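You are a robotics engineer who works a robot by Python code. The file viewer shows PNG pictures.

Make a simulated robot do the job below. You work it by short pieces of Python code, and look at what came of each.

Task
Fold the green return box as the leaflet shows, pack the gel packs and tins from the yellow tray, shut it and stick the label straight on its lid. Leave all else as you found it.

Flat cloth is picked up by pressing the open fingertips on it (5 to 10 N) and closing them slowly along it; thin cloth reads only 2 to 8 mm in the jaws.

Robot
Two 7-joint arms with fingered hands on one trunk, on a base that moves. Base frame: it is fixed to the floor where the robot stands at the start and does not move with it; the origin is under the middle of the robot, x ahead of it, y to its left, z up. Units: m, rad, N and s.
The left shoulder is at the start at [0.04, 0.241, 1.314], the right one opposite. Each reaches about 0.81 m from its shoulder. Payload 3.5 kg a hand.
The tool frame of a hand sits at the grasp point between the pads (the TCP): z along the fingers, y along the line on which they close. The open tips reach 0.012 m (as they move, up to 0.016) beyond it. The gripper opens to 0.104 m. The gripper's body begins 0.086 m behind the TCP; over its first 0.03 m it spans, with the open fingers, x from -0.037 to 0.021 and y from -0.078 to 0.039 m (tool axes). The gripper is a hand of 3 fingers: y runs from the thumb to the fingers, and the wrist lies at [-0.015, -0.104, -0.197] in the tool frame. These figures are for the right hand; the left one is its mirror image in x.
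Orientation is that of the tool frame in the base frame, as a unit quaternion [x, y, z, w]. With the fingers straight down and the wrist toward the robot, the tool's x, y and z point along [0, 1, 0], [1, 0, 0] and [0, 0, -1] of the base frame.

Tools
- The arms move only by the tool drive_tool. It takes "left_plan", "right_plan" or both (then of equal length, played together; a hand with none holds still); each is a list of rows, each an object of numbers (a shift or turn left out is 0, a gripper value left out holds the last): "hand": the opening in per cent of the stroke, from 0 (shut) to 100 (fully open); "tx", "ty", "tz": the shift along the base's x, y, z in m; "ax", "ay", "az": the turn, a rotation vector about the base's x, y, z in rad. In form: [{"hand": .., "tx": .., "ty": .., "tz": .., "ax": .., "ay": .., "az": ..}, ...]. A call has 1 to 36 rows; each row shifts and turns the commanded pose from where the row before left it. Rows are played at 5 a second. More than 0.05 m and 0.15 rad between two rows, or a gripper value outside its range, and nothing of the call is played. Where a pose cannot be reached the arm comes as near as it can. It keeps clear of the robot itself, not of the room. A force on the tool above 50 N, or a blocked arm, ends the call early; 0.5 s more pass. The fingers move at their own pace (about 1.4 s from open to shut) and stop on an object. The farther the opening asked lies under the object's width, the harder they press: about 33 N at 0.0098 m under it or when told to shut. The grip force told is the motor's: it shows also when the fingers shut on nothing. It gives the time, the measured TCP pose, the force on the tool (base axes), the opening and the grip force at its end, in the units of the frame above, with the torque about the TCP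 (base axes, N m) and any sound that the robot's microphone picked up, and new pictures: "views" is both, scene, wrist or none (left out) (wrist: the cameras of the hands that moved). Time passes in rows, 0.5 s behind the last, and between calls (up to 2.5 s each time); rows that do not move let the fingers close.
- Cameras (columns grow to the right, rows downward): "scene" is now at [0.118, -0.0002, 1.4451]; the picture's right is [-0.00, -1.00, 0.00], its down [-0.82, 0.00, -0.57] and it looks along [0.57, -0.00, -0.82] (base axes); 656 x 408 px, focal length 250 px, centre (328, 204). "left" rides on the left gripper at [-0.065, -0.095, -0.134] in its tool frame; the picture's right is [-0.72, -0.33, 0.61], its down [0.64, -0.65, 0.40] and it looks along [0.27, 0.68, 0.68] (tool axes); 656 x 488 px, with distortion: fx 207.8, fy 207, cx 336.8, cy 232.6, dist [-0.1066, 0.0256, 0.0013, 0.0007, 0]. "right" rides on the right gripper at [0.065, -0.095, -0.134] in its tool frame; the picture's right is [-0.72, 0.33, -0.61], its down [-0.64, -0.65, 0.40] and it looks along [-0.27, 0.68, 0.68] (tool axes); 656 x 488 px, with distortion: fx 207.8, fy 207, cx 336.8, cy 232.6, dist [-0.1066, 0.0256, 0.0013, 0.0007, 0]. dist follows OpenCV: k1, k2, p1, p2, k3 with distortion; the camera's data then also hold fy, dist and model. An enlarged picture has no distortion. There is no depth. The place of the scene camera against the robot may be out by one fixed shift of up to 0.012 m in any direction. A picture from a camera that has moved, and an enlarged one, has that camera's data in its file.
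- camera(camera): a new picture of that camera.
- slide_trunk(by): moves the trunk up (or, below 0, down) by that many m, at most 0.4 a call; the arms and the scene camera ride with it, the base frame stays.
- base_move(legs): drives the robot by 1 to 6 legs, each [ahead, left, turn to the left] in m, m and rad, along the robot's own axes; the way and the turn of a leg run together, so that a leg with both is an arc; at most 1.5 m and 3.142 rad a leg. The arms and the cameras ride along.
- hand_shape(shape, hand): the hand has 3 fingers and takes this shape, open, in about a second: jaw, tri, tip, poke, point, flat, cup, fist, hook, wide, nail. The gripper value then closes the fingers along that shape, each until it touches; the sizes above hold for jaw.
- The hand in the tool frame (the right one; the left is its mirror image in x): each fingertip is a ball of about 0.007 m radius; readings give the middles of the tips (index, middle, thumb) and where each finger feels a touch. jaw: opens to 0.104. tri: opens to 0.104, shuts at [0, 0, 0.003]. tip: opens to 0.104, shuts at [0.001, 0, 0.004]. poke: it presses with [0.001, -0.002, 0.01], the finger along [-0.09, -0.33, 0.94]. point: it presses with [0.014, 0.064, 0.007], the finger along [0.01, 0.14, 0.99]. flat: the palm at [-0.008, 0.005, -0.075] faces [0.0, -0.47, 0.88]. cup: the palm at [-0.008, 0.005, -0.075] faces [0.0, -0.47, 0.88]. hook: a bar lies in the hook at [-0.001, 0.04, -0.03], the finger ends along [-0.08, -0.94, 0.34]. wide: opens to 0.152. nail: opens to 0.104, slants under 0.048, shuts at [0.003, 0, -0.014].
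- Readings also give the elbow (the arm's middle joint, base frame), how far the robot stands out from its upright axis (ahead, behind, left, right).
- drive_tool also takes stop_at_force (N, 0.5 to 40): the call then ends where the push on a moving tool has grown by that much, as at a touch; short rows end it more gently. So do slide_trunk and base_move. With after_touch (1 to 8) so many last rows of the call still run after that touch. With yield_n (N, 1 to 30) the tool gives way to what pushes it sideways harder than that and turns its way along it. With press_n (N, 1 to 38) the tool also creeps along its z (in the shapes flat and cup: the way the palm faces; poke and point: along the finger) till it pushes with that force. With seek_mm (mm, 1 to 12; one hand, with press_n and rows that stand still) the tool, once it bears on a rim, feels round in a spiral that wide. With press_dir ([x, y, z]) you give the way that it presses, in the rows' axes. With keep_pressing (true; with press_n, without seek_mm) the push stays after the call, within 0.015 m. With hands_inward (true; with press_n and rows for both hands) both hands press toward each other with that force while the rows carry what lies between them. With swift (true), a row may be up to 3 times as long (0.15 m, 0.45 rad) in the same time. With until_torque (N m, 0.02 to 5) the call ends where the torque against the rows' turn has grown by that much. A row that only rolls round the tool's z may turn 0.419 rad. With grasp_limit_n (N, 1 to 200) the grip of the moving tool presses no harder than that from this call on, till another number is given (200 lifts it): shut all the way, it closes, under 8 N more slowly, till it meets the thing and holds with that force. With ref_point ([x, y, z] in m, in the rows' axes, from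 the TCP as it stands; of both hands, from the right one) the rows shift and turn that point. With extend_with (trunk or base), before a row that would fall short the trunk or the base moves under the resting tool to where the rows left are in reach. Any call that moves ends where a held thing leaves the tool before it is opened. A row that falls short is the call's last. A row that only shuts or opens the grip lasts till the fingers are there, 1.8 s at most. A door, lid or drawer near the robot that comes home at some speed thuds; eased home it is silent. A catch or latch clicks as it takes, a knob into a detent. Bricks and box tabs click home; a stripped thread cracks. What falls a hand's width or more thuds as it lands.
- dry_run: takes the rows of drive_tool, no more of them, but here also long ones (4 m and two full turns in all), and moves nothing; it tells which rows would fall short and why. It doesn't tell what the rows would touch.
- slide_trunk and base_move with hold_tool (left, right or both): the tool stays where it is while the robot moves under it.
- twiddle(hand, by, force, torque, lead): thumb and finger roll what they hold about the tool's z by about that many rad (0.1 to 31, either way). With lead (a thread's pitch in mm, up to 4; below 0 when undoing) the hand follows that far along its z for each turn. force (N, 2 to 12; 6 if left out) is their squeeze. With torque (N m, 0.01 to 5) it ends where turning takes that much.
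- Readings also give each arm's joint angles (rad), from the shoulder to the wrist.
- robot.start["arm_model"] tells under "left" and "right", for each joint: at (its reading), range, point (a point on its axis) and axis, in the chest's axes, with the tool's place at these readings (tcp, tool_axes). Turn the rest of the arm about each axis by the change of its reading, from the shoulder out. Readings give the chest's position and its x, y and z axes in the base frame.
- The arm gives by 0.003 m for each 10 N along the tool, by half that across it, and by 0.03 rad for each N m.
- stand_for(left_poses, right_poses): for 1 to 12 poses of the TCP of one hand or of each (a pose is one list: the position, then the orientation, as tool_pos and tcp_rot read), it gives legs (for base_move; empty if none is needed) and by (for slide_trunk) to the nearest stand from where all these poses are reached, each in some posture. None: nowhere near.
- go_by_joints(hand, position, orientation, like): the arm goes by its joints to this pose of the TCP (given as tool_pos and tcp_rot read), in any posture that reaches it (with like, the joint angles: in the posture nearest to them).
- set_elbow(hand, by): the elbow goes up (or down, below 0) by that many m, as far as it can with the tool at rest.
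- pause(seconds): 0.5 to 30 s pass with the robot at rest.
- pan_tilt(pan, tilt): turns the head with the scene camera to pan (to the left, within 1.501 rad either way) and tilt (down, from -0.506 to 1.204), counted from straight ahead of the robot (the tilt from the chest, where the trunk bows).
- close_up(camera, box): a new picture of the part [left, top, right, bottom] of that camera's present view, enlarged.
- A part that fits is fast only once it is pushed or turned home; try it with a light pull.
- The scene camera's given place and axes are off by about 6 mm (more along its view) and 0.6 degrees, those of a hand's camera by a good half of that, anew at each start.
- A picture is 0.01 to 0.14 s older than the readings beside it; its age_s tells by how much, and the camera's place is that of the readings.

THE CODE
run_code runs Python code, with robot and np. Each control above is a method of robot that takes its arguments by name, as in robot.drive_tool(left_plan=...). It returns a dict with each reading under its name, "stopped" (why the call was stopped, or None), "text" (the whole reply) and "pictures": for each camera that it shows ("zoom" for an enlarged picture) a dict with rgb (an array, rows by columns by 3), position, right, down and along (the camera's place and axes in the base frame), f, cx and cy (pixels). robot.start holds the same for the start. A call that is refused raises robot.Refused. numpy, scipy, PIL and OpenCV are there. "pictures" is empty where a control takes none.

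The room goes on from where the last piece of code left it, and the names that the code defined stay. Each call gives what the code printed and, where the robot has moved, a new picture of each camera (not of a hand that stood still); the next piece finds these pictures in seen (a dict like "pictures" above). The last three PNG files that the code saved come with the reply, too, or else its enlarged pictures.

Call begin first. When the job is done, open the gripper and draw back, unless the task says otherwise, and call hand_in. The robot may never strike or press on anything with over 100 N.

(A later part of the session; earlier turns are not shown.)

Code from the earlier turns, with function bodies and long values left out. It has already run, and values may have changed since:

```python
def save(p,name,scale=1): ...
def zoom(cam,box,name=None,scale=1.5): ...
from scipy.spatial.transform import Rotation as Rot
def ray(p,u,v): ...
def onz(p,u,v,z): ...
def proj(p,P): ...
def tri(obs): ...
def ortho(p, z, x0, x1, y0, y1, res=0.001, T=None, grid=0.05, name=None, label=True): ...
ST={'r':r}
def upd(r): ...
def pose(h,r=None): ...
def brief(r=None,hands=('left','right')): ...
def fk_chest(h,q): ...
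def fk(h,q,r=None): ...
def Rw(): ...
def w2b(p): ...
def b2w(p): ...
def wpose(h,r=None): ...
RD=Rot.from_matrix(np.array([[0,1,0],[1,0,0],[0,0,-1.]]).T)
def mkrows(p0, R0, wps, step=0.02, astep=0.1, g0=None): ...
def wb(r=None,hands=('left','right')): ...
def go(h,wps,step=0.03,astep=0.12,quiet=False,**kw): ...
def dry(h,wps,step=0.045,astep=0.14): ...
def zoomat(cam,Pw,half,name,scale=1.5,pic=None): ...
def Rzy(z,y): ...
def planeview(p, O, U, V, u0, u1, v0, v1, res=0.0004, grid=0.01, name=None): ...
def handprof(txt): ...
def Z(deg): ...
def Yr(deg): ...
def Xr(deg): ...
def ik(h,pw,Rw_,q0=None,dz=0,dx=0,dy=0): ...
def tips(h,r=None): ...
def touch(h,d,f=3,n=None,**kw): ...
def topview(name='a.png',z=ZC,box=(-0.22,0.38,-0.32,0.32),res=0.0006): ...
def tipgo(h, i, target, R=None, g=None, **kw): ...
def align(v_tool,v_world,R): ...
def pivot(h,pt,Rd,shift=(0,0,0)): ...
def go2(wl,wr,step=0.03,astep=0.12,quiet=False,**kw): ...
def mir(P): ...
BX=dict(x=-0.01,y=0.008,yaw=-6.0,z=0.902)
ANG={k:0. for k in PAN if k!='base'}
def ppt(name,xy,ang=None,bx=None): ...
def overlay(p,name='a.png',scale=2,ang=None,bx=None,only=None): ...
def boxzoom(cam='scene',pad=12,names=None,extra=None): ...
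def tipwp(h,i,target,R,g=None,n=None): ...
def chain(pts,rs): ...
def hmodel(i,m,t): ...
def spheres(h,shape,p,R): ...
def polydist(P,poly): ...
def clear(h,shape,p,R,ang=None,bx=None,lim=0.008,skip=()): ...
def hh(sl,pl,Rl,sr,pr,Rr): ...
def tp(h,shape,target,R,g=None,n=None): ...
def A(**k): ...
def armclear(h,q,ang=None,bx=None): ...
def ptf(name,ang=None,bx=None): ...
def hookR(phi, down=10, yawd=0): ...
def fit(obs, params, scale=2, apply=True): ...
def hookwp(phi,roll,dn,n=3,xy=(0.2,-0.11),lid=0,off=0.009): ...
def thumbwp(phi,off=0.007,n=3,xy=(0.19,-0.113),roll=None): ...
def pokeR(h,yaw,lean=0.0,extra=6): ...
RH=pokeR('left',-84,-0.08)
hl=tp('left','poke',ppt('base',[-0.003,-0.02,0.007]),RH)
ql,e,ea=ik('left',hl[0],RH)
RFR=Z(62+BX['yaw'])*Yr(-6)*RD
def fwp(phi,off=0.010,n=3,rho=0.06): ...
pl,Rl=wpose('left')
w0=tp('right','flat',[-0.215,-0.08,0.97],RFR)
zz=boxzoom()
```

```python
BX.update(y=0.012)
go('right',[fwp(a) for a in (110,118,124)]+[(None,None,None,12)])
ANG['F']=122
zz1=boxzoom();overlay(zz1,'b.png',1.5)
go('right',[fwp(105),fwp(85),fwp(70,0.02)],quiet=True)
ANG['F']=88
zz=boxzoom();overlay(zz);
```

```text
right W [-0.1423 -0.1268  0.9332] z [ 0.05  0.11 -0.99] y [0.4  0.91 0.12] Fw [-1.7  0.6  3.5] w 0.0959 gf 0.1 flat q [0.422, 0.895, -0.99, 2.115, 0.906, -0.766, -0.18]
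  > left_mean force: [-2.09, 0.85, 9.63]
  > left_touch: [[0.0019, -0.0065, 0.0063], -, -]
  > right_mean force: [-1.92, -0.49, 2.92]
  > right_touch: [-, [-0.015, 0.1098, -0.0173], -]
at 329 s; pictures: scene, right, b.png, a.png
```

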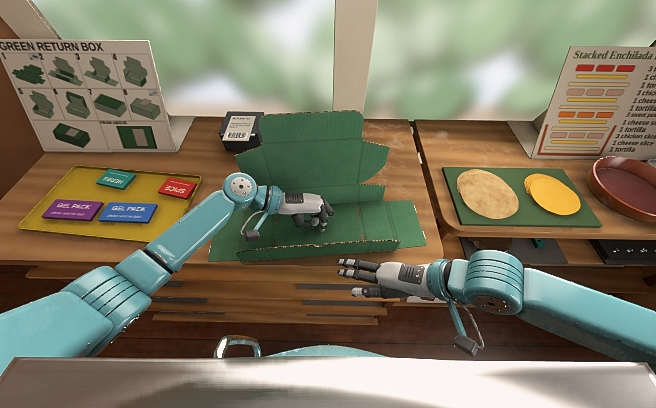

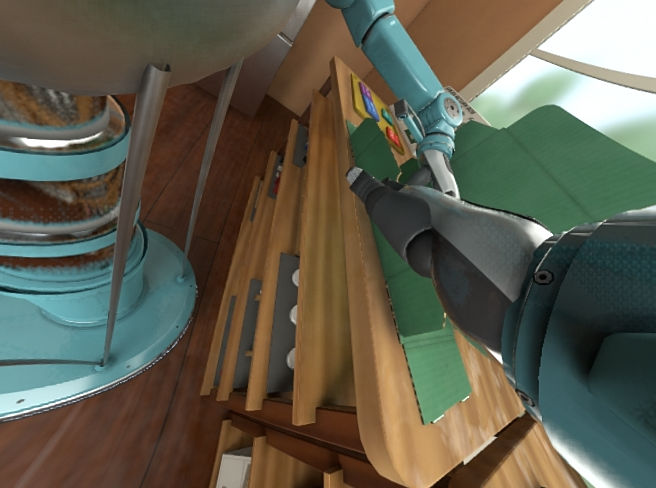

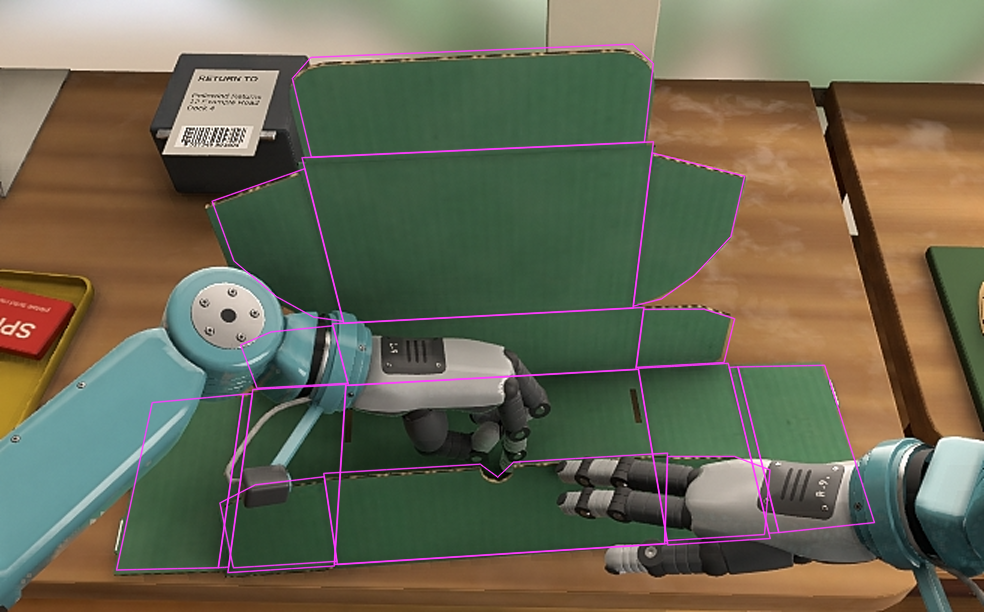

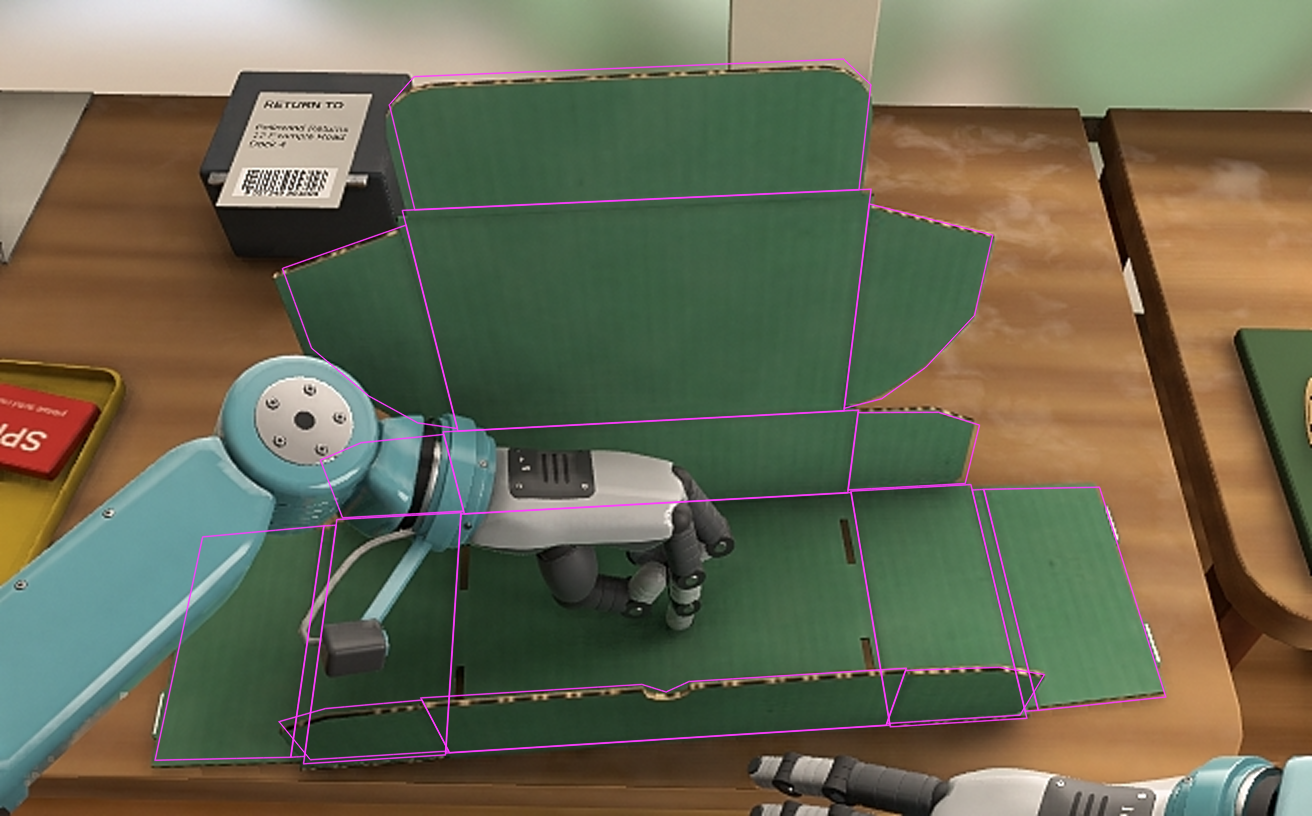

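```python
BX.update(x=-0.0485,y=0.012,yaw=4.6);ANG.update(F=86,B=84.5,lid=1)
def pointR(yaw,alpha,roll=0): return Z(yaw+BX['yaw'])*Yr(-alpha)*Xr(roll)*RD
def earwp(ear,e,yaw,alpha=18,rho=0.054,hz=0.028,off=0.009,n=3,base=None):
    s=1 if ear[-1]=='L' else -1;h='left' if s==1 else 'right';fx=-1 if ear[1]=='F' else 1
    an=dict(base or ANG);an[ear]=e
    return tp(h,'point',ppt(ear,[fx*(0.074+hz),s*(0.113+rho),-off],an),pointR(-s*yaw,alpha),None,n)
def chk(h,shape,w,an,q=None,other=None):
    q,e,ea=ik(h,w[0],w[1],q)
    o=''
    if other is not None:
        oh='left' if h=='right' else 'right';po,Ro=wpose(oh)
        o=hh(other,po,Ro,shape,w[0],w[1]) if h=='right' else hh(shape,w[0],w[1],other,po,Ro)
    print(w[0].round(3),q.round(2),'ikerr',round(e,3),round(ea,2),'|',clear(h,shape,w[0],w[1],an),armclear(h,q,an),'|',o);return q
q=None
for e,yaw in ((0,50),(30,58),(60,68),(90,80),(110,88),(128,92)):
    q=chk('right','point',earwp('eFR',e,yaw),A(eFR=e),q,'poke')
for e,yaw in ((0,85),(30,85),(60,85),(90,85),(110,85),(128,85)):
    q=chk('right','point',earwp('eBR',e,yaw),A(eFR=92,eBR=e),q,'poke')
```

```text
[-0.144 -0.218  0.91 ] [ 0.43  1.24 -1.25  2.02  0.9  -0.08 -0.08] ikerr 0.0 0.0 | eFR/i2:1 eFR/i3:0  | i2-i3:153
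[-0.108 -0.216  0.911] [ 0.28  1.09 -0.88  1.86  1.77 -0.42 -1.06] ikerr 0.0 0.0 | eFR/i2:2 eFR/i3:0  | m1-i3:136
[-0.076 -0.2    0.913] [ 0.43  0.94 -0.87  1.67  1.86 -0.69 -1.24] ikerr 0.0 0.0 | eFR/i2:3 eFR/i3:0  | m1-i3:111
[-0.054 -0.173  0.914] [ 0.59  0.77 -0.91  1.46  1.89 -0.94 -1.39] ikerr 0.0 0.0 | eFR/i2:3 eFR/i3:0  | m1-i3:83
[-0.047 -0.153  0.914] [ 0.68  0.67 -0.94  1.33  1.89 -1.07 -1.47] ikerr 0.0 0.0 | eFR/i2:4 eFR/i3:0  | m1-i3:67
[-0.05  -0.136  0.914] [ 0.71  0.62 -0.97  1.3   1.88 -1.12 -1.5 ] ikerr 0.0 0.0 | eFR/i2:4 eFR/i3:0  | i2-i3:56
[ 0.063 -0.209  0.909] [ 1.07  0.27 -0.9   0.2   1.94 -1.4  -1.99] ikerr 0.001 0.02 | eBR/i1:8 eBR/i2:-3 eBR/i3:-2  | m1-i3:137
[ 0.035 -0.208  0.912] [ 0.89  0.49 -0.9   0.72  1.95 -1.3  -1.75] ikerr 0.0 0.0 | eBR/i2:0 eBR/i3:0  | m1-i3:123
[ 0.01  -0.193  0.914] [ 0.8   0.58 -0.9   0.98  1.94 -1.21 -1.63] ikerr 0.0 0.0 | eBR/i2:2 eBR/i3:0  | m1-i3:102
[-0.003 -0.169  0.915] [ 0.76  0.59 -0.92  1.12  1.92 -1.14 -1.54] ikerr 0.0 0.0 | eBR/i2:3 eBR/i3:0  | m1-i3:75
[-0.005 -0.15   0.915] [ 0.76  0.57 -0.93  1.14  1.89 -1.11 -1.5 ] ikerr 0.0 0.0 | eBR/i2:4 eBR/i3:0  | m1-i3:57
[-0.    -0.133  0.915] [ 0.78  0.53 -0.94  1.12  1.88 -1.09 -1.48] ikerr 0.0 0.0 | eBR/i2:4 eBR/i3:0  | m1-i3:42
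at 329 s; pictures: none, as the robot has not moved
```

```python
w0=earwp('eFR',0,50,off=0.03)
pr,_=wpose('right')
go('right',[(pr+[0,-0.05,0.06],None,None),(w0[0]+[0,0,0.09],w0[1],None)],quiet=True)
upd(robot.hand_shape(shape='point',hand='right'))
go('right',[w0[:3]],step=0.02,quiet=True);print(ST['r']['right_fingertips'])
go('right',[earwp('eFR',e,y) for e,y in ((0,50),(15,54),(30,58),(45,63),(60,68),(75,74),(90,80))]+[(None,None,None,3)])
ANG['eFR']=90
zz=boxzoom(names=['base','F','SR','IR','B','eBR']);overlay(zz);
```

```text
[[0.0133, 0.063, 0.0002], [-0.0105, -0.0076, -0.0572], [0.0171, 0.0314, -0.0272]]
right W [-0.0542 -0.1738  0.9113] z [ 0.03  0.31 -0.95] y [0.09 0.95 0.31] Fw [ 1.1 -1.2 -0.3] w 0.0959 gf 0.1 point q [1.529, 0.677, -2.466, 1.447, 0.38, 0.585, 0.745]
  > left_mean force: [-1.89, 0.62, 9.56]
  > left_touch: [[0.0022, -0.0074, 0.0056], -, -]
  > right_mean force: [0.02, -0.79, 0.43]
  > right_touch: [[0.0099, 0.0683, 0.0053], -, -]
at 339 s; pictures: scene, right, a.png
```

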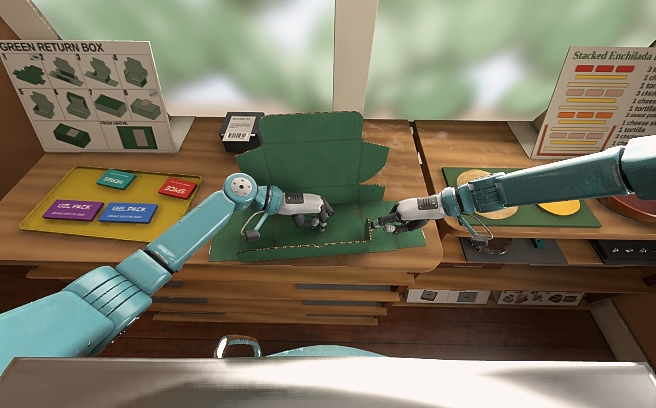

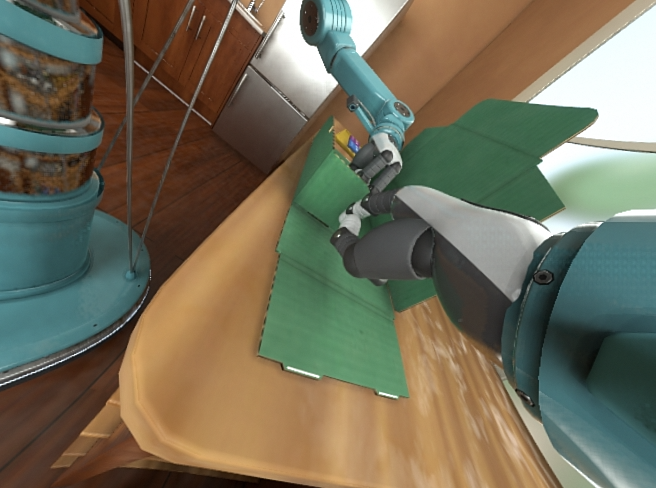

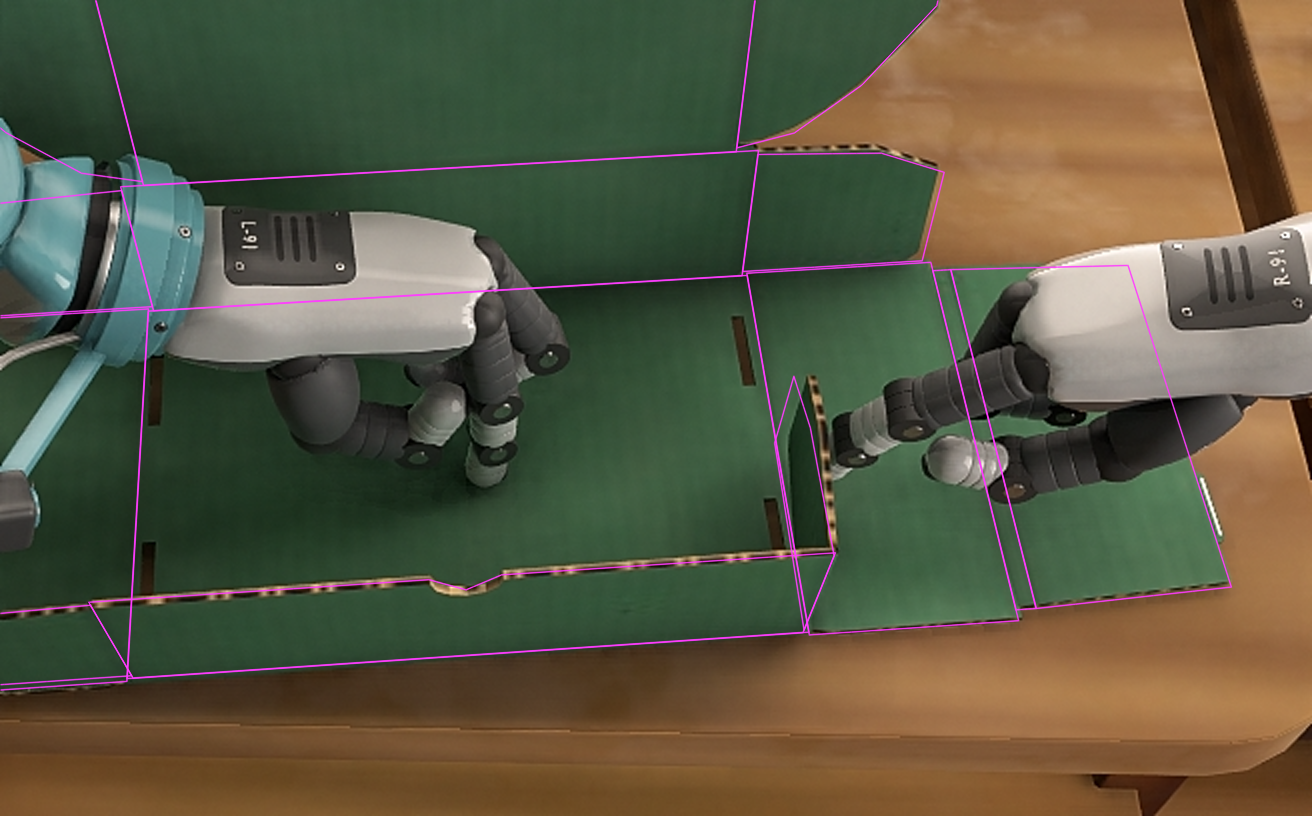

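```python
go('right',[earwp('eFR',e,y) for e,y in ((105,82),(120,84),(135,85))]+[(None,None,None,8)])
ANG['eFR']=129
zz1=boxzoom(names=['base','F','SR','IR','B','eBR']);overlay(zz1,'b.png',1.5)
go('right',[earwp('eFR',e,y,off=o) for e,y,o in ((115,82,0.009),(95,80,0.012),(80,76,0.02))],quiet=True)
ANG['eFR']=93
zz=boxzoom(names=['base','F','SR','IR','B','eBR']);overlay(zz);wb()
```

```text
right W [-0.0588 -0.1321  0.9132] z [ 0.    0.31 -0.95] y [0.01 0.95 0.31] Fw [ 1.  -1.4 -0.1] w 0.0002 gf 0.0 point q [1.435, 0.651, -2.272, 1.442, 0.063, 0.546, 0.977]
  > left_mean force: [-2.4, 0.56, 9.65]
  > left_touch: [[0.0019, -0.0071, 0.0062], -, -]
  > right_mean force: [1.1, -0.3, 0.25]
  > right_touch: [[0.0186, 0.0676, 0.0054], -, -]
left W [-0.0484 -0.0029  0.9115] z [-0.07 -0.44 -0.89] y [ 0.23 -0.88  0.41] Fw [-0.9  0.9 11. ] w 0.0001 gf 0.0 poke q [0.513, 0.333, -0.717, 1.309, 1.585, -0.986, -1.136]
right W [-0.0635 -0.1949  0.9137] z [ 0.05  0.31 -0.95] y [0.15 0.94 0.32] Fw [-0.3 -0.3 -0.5] w 0.0961 gf 0.0 point q [1.41, 0.852, -2.243, 1.52, 0.08, 0.508, 0.927]
  > left_touch: [[0.0017, -0.0072, 0.0064], -, -]
at 345 s; pictures: scene, right, b.png, a.png
```

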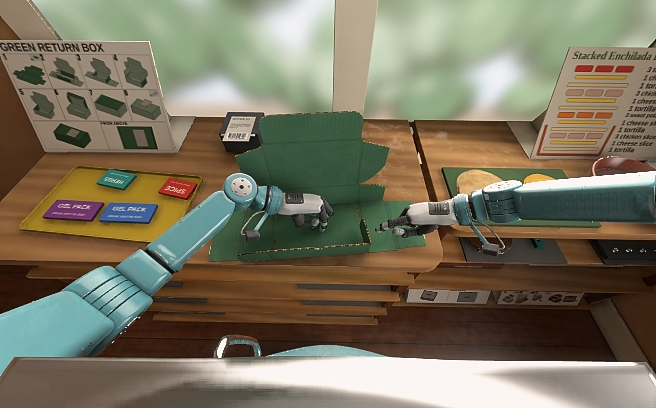

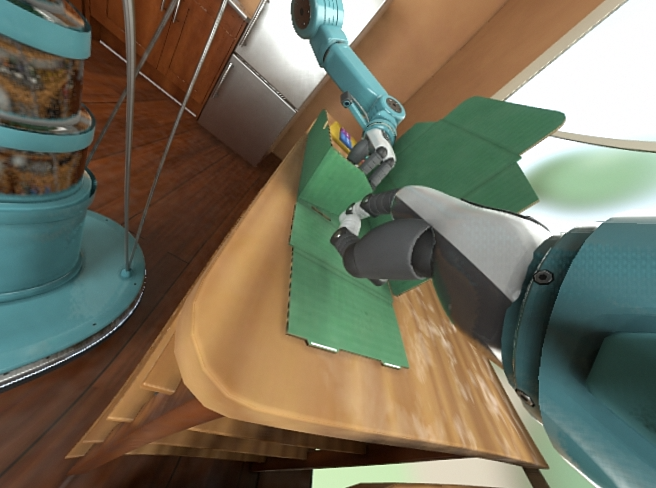

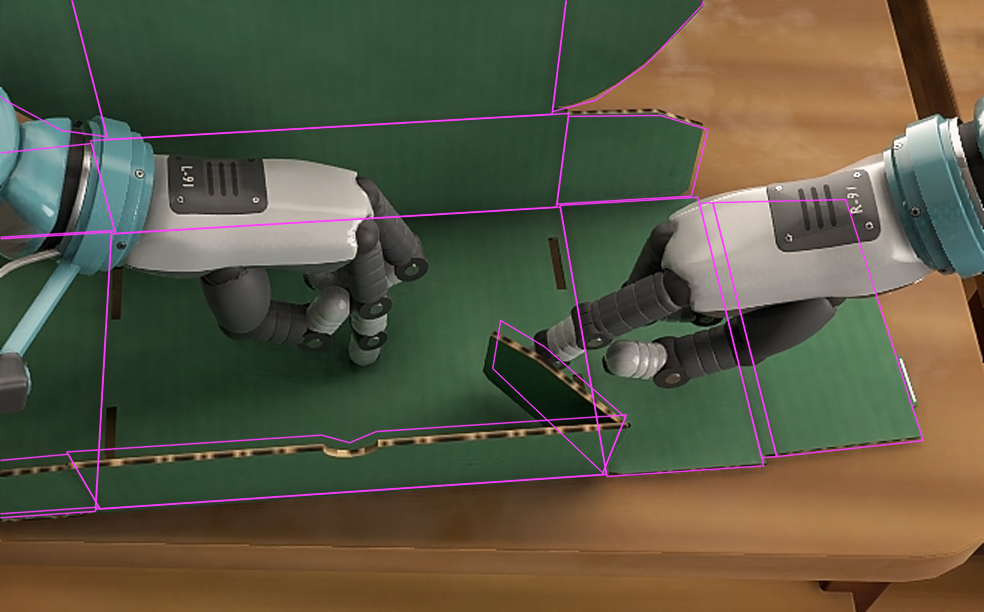

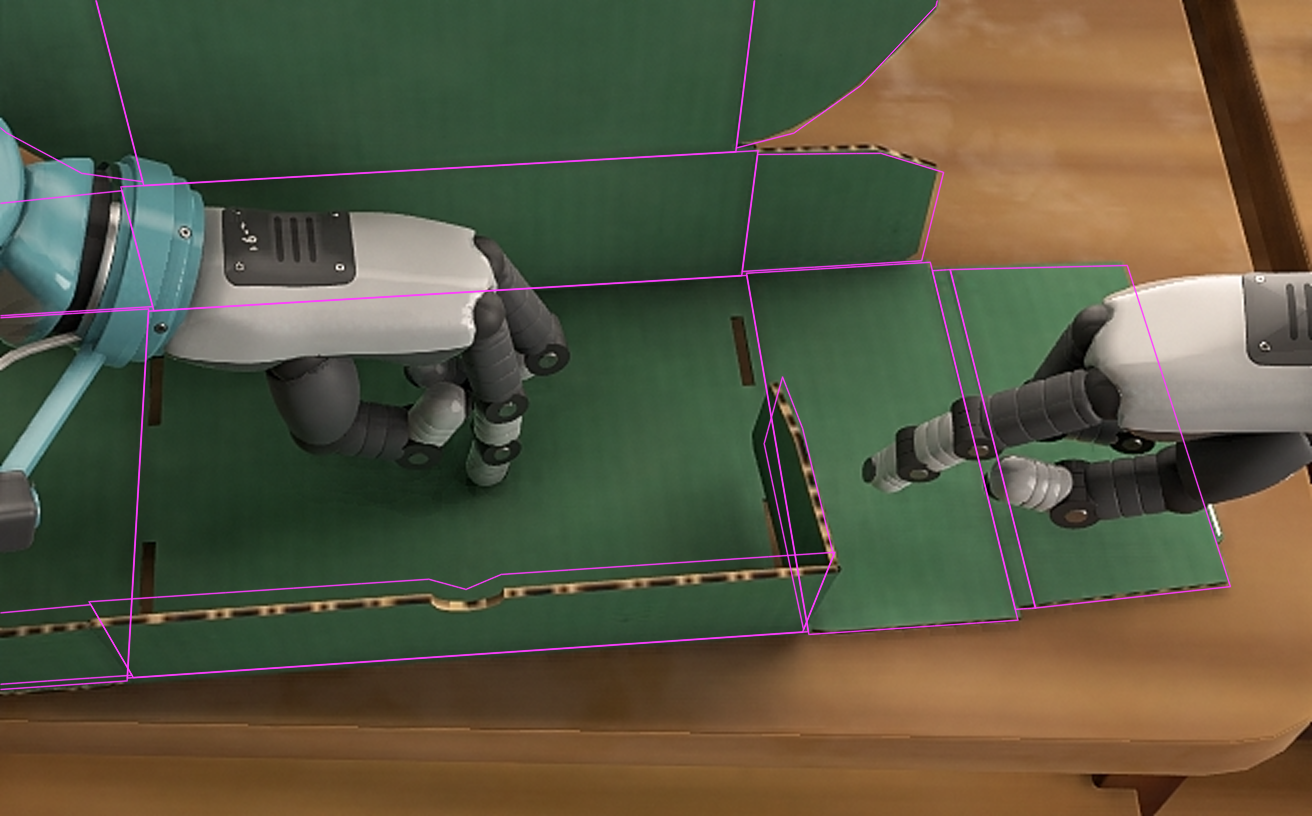

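```python
ANG.update(eFR=96,F=81)
q=None
for yaw,al,rho in ((72,10,0.056),(75,5,0.056),(80,5,0.056),(70,5,0.058)):
    print(yaw,al);chk('right','point',earwp('eBR',0,yaw,al,rho,off=0.018),ANG,q,'poke');chk('right','point',earwp('eBR',0,yaw,al,rho),ANG,q,'poke')
r=robot.dry_run(right_plan=mkrows(*wpose('right'),[earwp('eBR',0,75,5,0.1,off=0.02)[:3],earwp('eBR',0,75,5,0.056,off=0.02)[:3]],0.03));print(r['text'])
```

```text
72 10
[ 0.057 -0.213  0.917] [ 1.45  0.53 -2.32  0.95  0.07  0.74  1.21] ikerr 0.0 0.0 | eBR/i2:4 eBR/i3:7  | m1-i2:141
[ 0.048 -0.214  0.918] [ 1.47  0.56 -2.33  1.02  0.07  0.7   1.2 ] ikerr 0.0 0.0 | eBR/i1:8 eBR/i2:-4 eBR/i3:-2  | m1-i2:137
75 5
[ 0.061 -0.214  0.923] [ 1.51  0.47 -2.4   0.92  0.02  0.76  1.28] ikerr 0.0 0.0 | eBR/i2:5 eBR/i3:7  | m1-i2:140
[ 0.052 -0.215  0.923] [ 1.53  0.5  -2.41  1.    0.02  0.72  1.27] ikerr 0.0 0.0 | eBR/i1:8 eBR/i2:-4 eBR/i3:-2  | m1-i2:136
80 5
[ 0.066 -0.214  0.923] [ 1.46  0.42 -2.38  0.77 -0.01  0.9   1.24] ikerr 0.0 0.0 | eBR/i2:5 eBR/i3:7  | m1-i2:140
[ 0.057 -0.214  0.923] [ 1.49  0.45 -2.39  0.86 -0.01  0.85  1.24] ikerr 0.0 0.0 | eBR/i1:8 eBR/i2:-3 eBR/i3:-2  | m1-i2:136
70 5
[ 0.055 -0.216  0.923] [ 1.55  0.52 -2.43  1.05  0.05  0.63  1.3 ] ikerr 0.0 0.0 | eBR/i2:5 eBR/i3:7  | m1-i2:142
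[ 0.046 -0.217  0.923] [ 1.57  0.54 -2.44  1.12  0.06  0.6   1.29] ikerr 0.0 0.0 | eBR/i2:-4 eBR/i3:-2  | m1-i2:138
every row is in reach
right fingertips at the last pose, as now bent (base frame): [[0.638, -0.185, 0.928], [0.677, -0.253, 0.979], [0.642, -0.219, 0.953]]
at 345 s; pictures: scene
```

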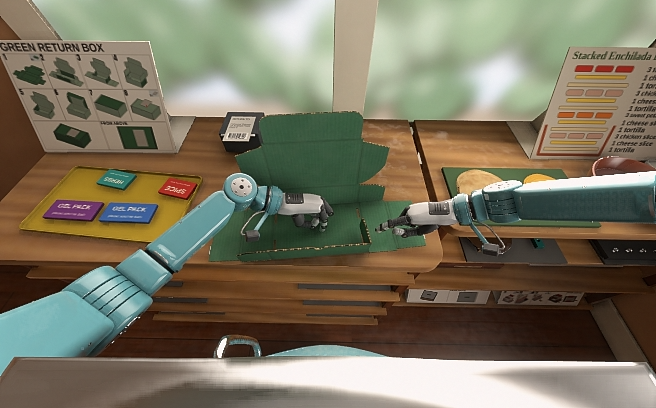

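```python
wa=tp('right','point',ppt('base',[0.02,-0.212,0.032]),pointR(78,10))
go('right',[wa,earwp('eBR',0,78,10,0.098,off=0.02)[:3],earwp('eBR',0,78,10,0.054,off=0.02)[:3]],step=0.02)
go('right',[earwp('eBR',e,80,a) for e,a in ((0,10),(15,12),(30,14),(45,16),(60,18),(75,18),(90,18))]+[(None,None,None,3)])
ANG['eBR']=88
zz=boxzoom(names=['base','F','SR','IR','B','eBR','dR']);overlay(zz);
```

```text
right W [ 0.0649 -0.2119  0.9166] z [ 0.02  0.17 -0.99] y [0.13 0.98 0.17] Fw [ 0.1 -0.5 -0.7] w 0.0961 gf 0.0 point q [1.358, 0.49, -2.117, 0.756, -0.183, 0.93, 1.279]
  > left_touch: [[0.0018, -0.0078, 0.0059], -, -]
right W [-0.0066 -0.1694  0.916 ] z [ 0.03  0.3  -0.95] y [0.09 0.95 0.3 ] Fw [-0.1 -0.7 -0.5] w 0.0961 gf 0.1 point q [1.332, 0.698, -2.051, 1.244, -0.173, 0.672, 1.182]
  > left_mean force: [-0.42, 0.11, 9.53]
  > left_touch: [[0.0025, -0.0079, 0.0057], -, -]
  > right_mean force: [0.61, -0.63, 0.27]
  > right_touch: [[0.0183, 0.0683, 0.0055], -, -]
at 353 s; pictures: scene, right, a.png
```

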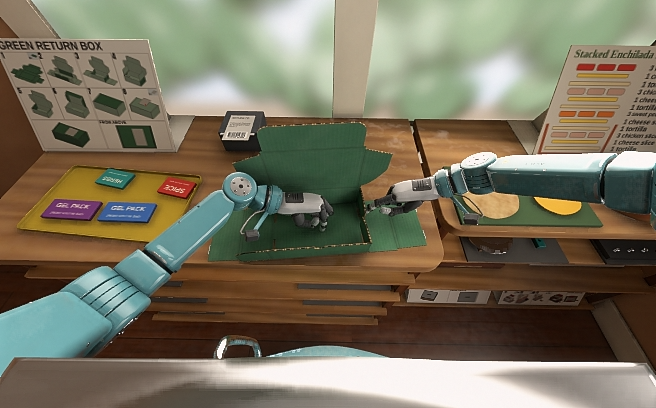

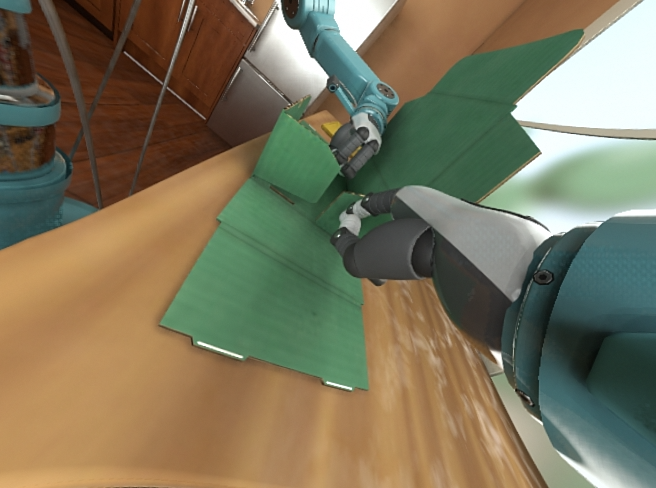

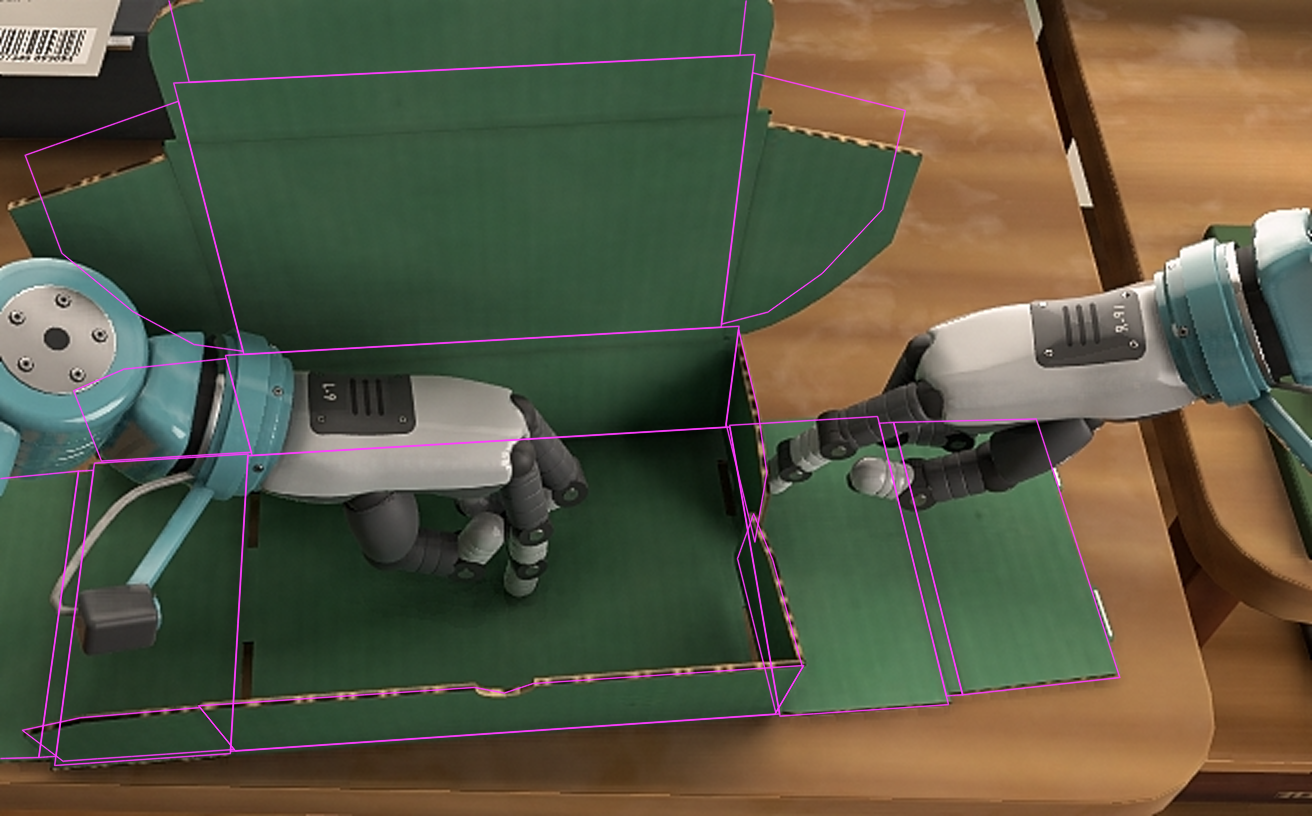

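```python
ANG['B']=89
go('right',[earwp('eBR',e,85,18) for e in (105,120,133)]+[(None,None,None,8)])
go('right',[earwp('eBR',e,82,18,off=o) for e,o in ((115,0.009),(95,0.012),(80,0.03))],quiet=True)
ANG['eBR']=94
zz=boxzoom(names=['base','F','SR','IR','B','eBR','dR']);overlay(zz);
```

```text
right W [ 0.0002 -0.1283  0.9105] z [-0.    0.31 -0.95] y [0.   0.95 0.31] Fw [-0.3 -0.2 -0.1] w 0.0961 gf 0.1 point q [1.311, 0.552, -2.039, 1.107, -0.183, 0.757, 1.187]
  > left_mean force: [0.17, 0.25, 9.79]
  > left_touch: [[0.0017, -0.0075, 0.0063], -, -]
  > right_mean force: [-0.34, -0.71, 0.12]
  > right_touch: [[0.0103, 0.0681, 0.0049], -, -]
at 359 s; pictures: scene, right, a.png
```

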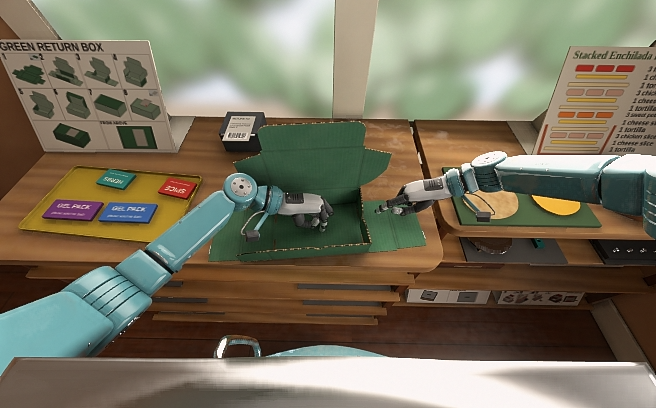

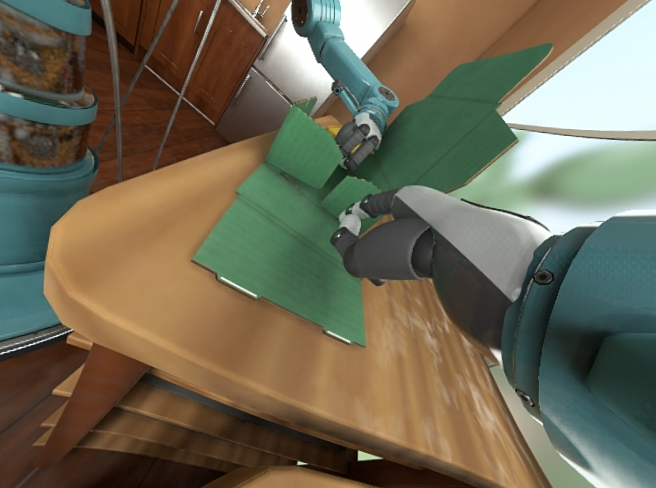

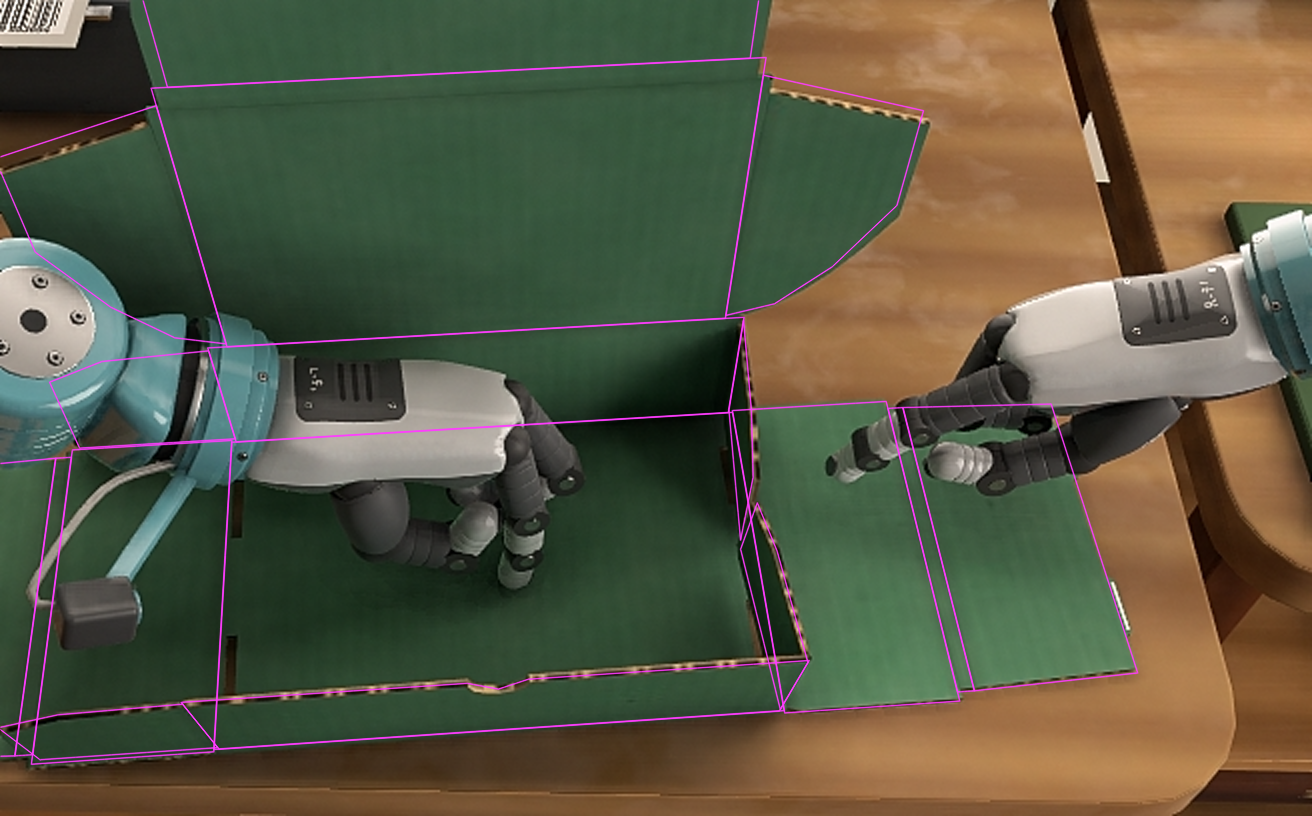

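```python
ANG.update(B=90.5,eBR=93)
RHR=pokeR('right',78,0.0,-6)
hr=tp('right','poke',ppt('base',[0.0,0.0,0.007]),RHR)
chk('right','poke',hr,ANG)
q=None
for e,yaw in ((0,50),(60,68),(90,80),(133,85)):
    w=earwp('eFL',e,yaw);q=chk('left','point',w,A(eFL=e),q);print('   ',hh('point',w[0],w[1],'poke',hr[0],hr[1]))
for e,yaw in ((0,80),(60,80),(90,80),(133,85)):
    w=earwp('eBL',e,yaw,10 if e==0 else 18);q=chk('left','point',w,A(eFL=95,eBL=e),q);print('   ',hh('point',w[0],w[1],'poke',hr[0],hr[1]))
pl,Rl=wpose('left');pr,Rr=wpose('right')
w0=earwp('eFL',0,50,off=0.03)
go('left',[(pl+[0,0,0.02],None,None,3),(pl+[-0.01,0,0.11],None,None),(w0[0]+[0,0,0.11],w0[1],None)],quiet=True)
upd(robot.hand_shape(shape='point',hand='left'))
go('right',[(pr+[0,-0.01,0.04],None,None),(pr+[-0.04,-0.01,0.11],None,None),(hr[0]+[0,0,0.11],RHR,None)],quiet=True)
upd(robot.hand_shape(shape='poke',hand='right'))
wb()
zz=boxzoom();overlay(zz);
```

```text
[-0.048  0.007  0.912] [ 1.43  0.29 -2.23  1.35 -0.03  0.29  1.43] ikerr 0.0 0.0 | base/i3:0 table/i3:2  | 
[-0.182  0.224  0.908] [-0.54  0.5   0.14  2.11  1.24 -0.83 -0.97] ikerr 0.0 0.0 | eFL/i2:-1 eFL/i3:0  | 
    i3-m1:167
[-0.113  0.217  0.916] [-0.11  0.58 -0.01  1.82  1.42 -1.12 -1.15] ikerr 0.0 0.0 | eFL/i2:2 eFL/i3:0  | 
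    i3-m1:124
[-0.086  0.194  0.918] [ 0.12  0.55 -0.14  1.64  1.46 -1.28 -1.28] ikerr 0.0 0.0 | eFL/i2:3 eFL/i3:0  | 
    i3-m1:96
[-0.086  0.154  0.917] [ 0.19  0.49 -0.23  1.63  1.42 -1.31 -1.27] ikerr 0.0 0.0 | eFL/i2:4 eFL/i3:0  | 
    i3-m1:67
[0.017 0.249 0.919] [ 0.57  0.51 -0.27  1.12  1.37 -1.4  -1.4 ] ikerr 0.0 0.0 | eBL/i2:-1 eBL/i3:0  | 
    i2-m1:145
[-0.032  0.224  0.91 ] [ 0.34  0.52 -0.16  1.33  1.48 -1.36 -1.42] ikerr 0.0 0.0 | eBL/i2:3 eBL/i3:0  | 
    i3-m1:114
[-0.041  0.197  0.91 ] [ 0.29  0.49 -0.18  1.42  1.45 -1.32 -1.35] ikerr 0.0 0.0 | eBL/i2:3 eBL/i3:0  | 
    i3-m1:88
[-0.024  0.159  0.91 ] [ 0.41  0.42 -0.26  1.32  1.41 -1.35 -1.38] ikerr 0.0 0.0 | eBL/i2:3 eBL/i3:0  | 
    i3-m1:50
left W [-0.2048  0.2239  1.0094] z [ 0.21 -0.22 -0.95] y [ 0.67 -0.68  0.31] Fw [ 0.1 -0.3  0.2] w 0.0001 gf 0.0 point q [-1.014, 1.192, 0.346, 2.464, 1.016, -0.335, -0.188]
right W [-0.0525  0.0062  1.0215] z [-0.07  0.24 -0.97] y [0.13 0.97 0.23] Fw [-0.5 -0.6  0.8] w 0.0001 gf 0.0 poke q [1.749, 0.368, -2.255, 1.646, -0.206, 0.258, 1.792]
at 370 s; pictures: scene, right, left, a.png
```

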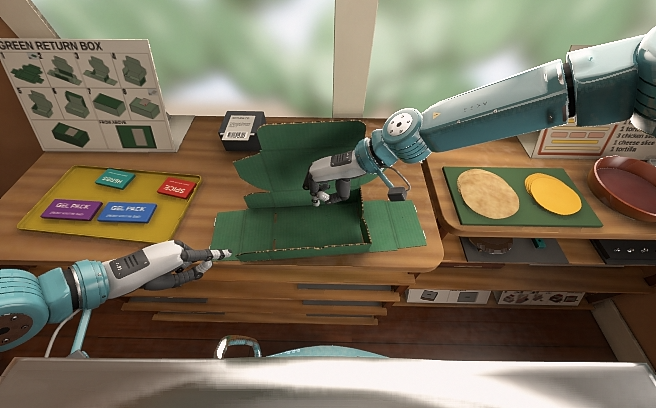

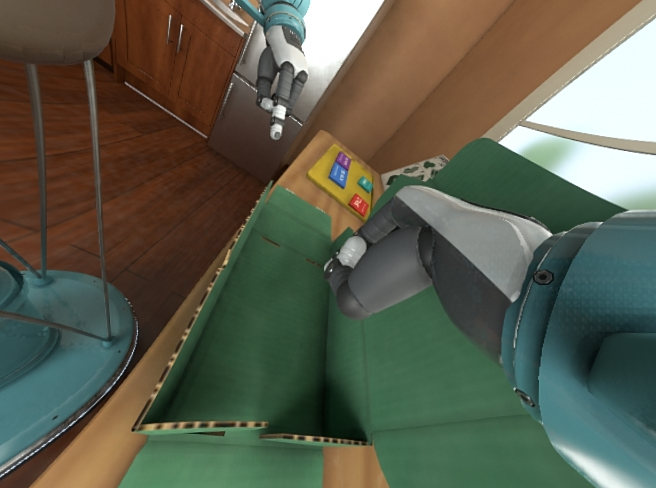

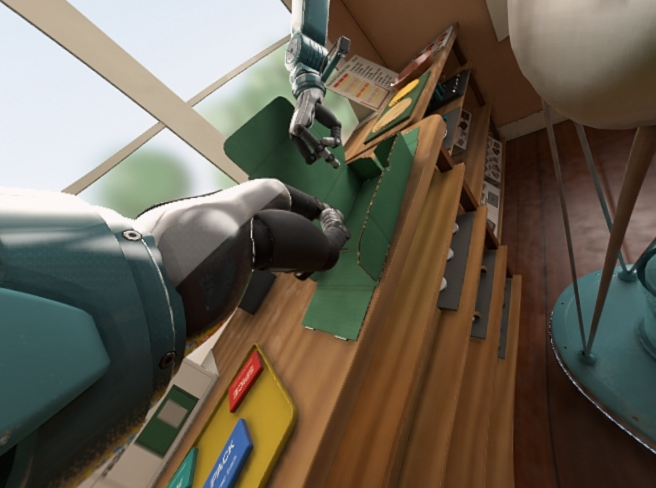

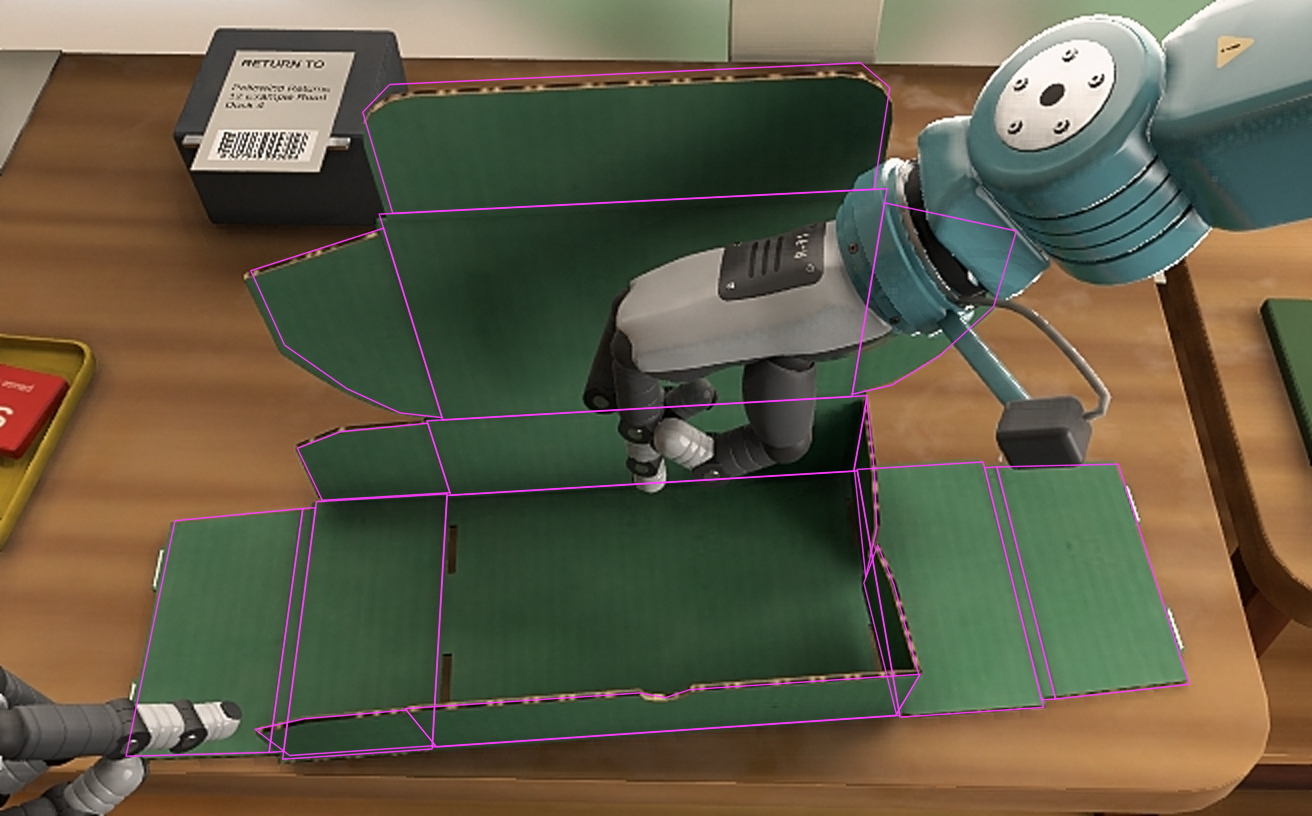

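```python
go('right',[(hr[0]+[0,0,0.002],RHR,None)],step=0.02,quiet=True)
go('right',[(None,None,None,8)],press_n=6,keep_pressing=True,press_dir=[0,0,-1])
go('left',[w0[:3]],step=0.02)
go('left',[earwp('eFL',e,y) for e,y in ((0,50),(15,54),(30,58),(45,63),(60,68),(75,74),(90,80))]+[(None,None,None,3)])
ANG['eFL']=87
LN=['base','F','SL','IL','B','eBL','dL']
zz=boxzoom(names=LN);overlay(zz);
```

```text
right W [-0.0428  0.0084  0.9136] z [-0.05  0.24 -0.97] y [0.14 0.96 0.23] Fw [0.2 2.6 5.7] w 0.0001 gf 0.0 poke q [1.4, 0.314, -2.155, 1.346, -0.248, 0.3, 1.599]
  > left_mean force: [0.16, 0.02, -0.01]
  > right_mean force: [-0.39, -0.54, 5.44]
  > right_touch: [[0.0046, 0.0027, 0.011], -, -]
left W [-0.2016  0.2183  0.9085] z [ 0.22 -0.22 -0.95] y [ 0.67 -0.68  0.31] Fw [-0.3  1.1  0.6] w 0.0001 gf 0.1 point q [-0.55, 1.126, -0.302, 2.164, 0.922, -0.171, -0.305]
  > right_touch: [[0.0038, -0.0092, 0.0059], -, -]
left W [-0.0861  0.1959  0.9166] z [ 0.08 -0.3  -0.95] y [ 0.24 -0.92  0.31] Fw [1.1 0.7 0. ] w 0.0001 gf 0.0 point q [0.372, 0.932, -0.749, 1.623, 1.901, -0.833, -1.346]
  > left_mean force: [-0.39, 0.95, 0.41]
  > left_touch: [[-0.0186, 0.0687, 0.0052], -, -]
  > right_mean force: [-0.11, -0.53, 5.94]
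  > right_touch: [[0.0072, -0.0075, 0.0071], -, -]
at 381 s; pictures: scene, right, left, a.png
```

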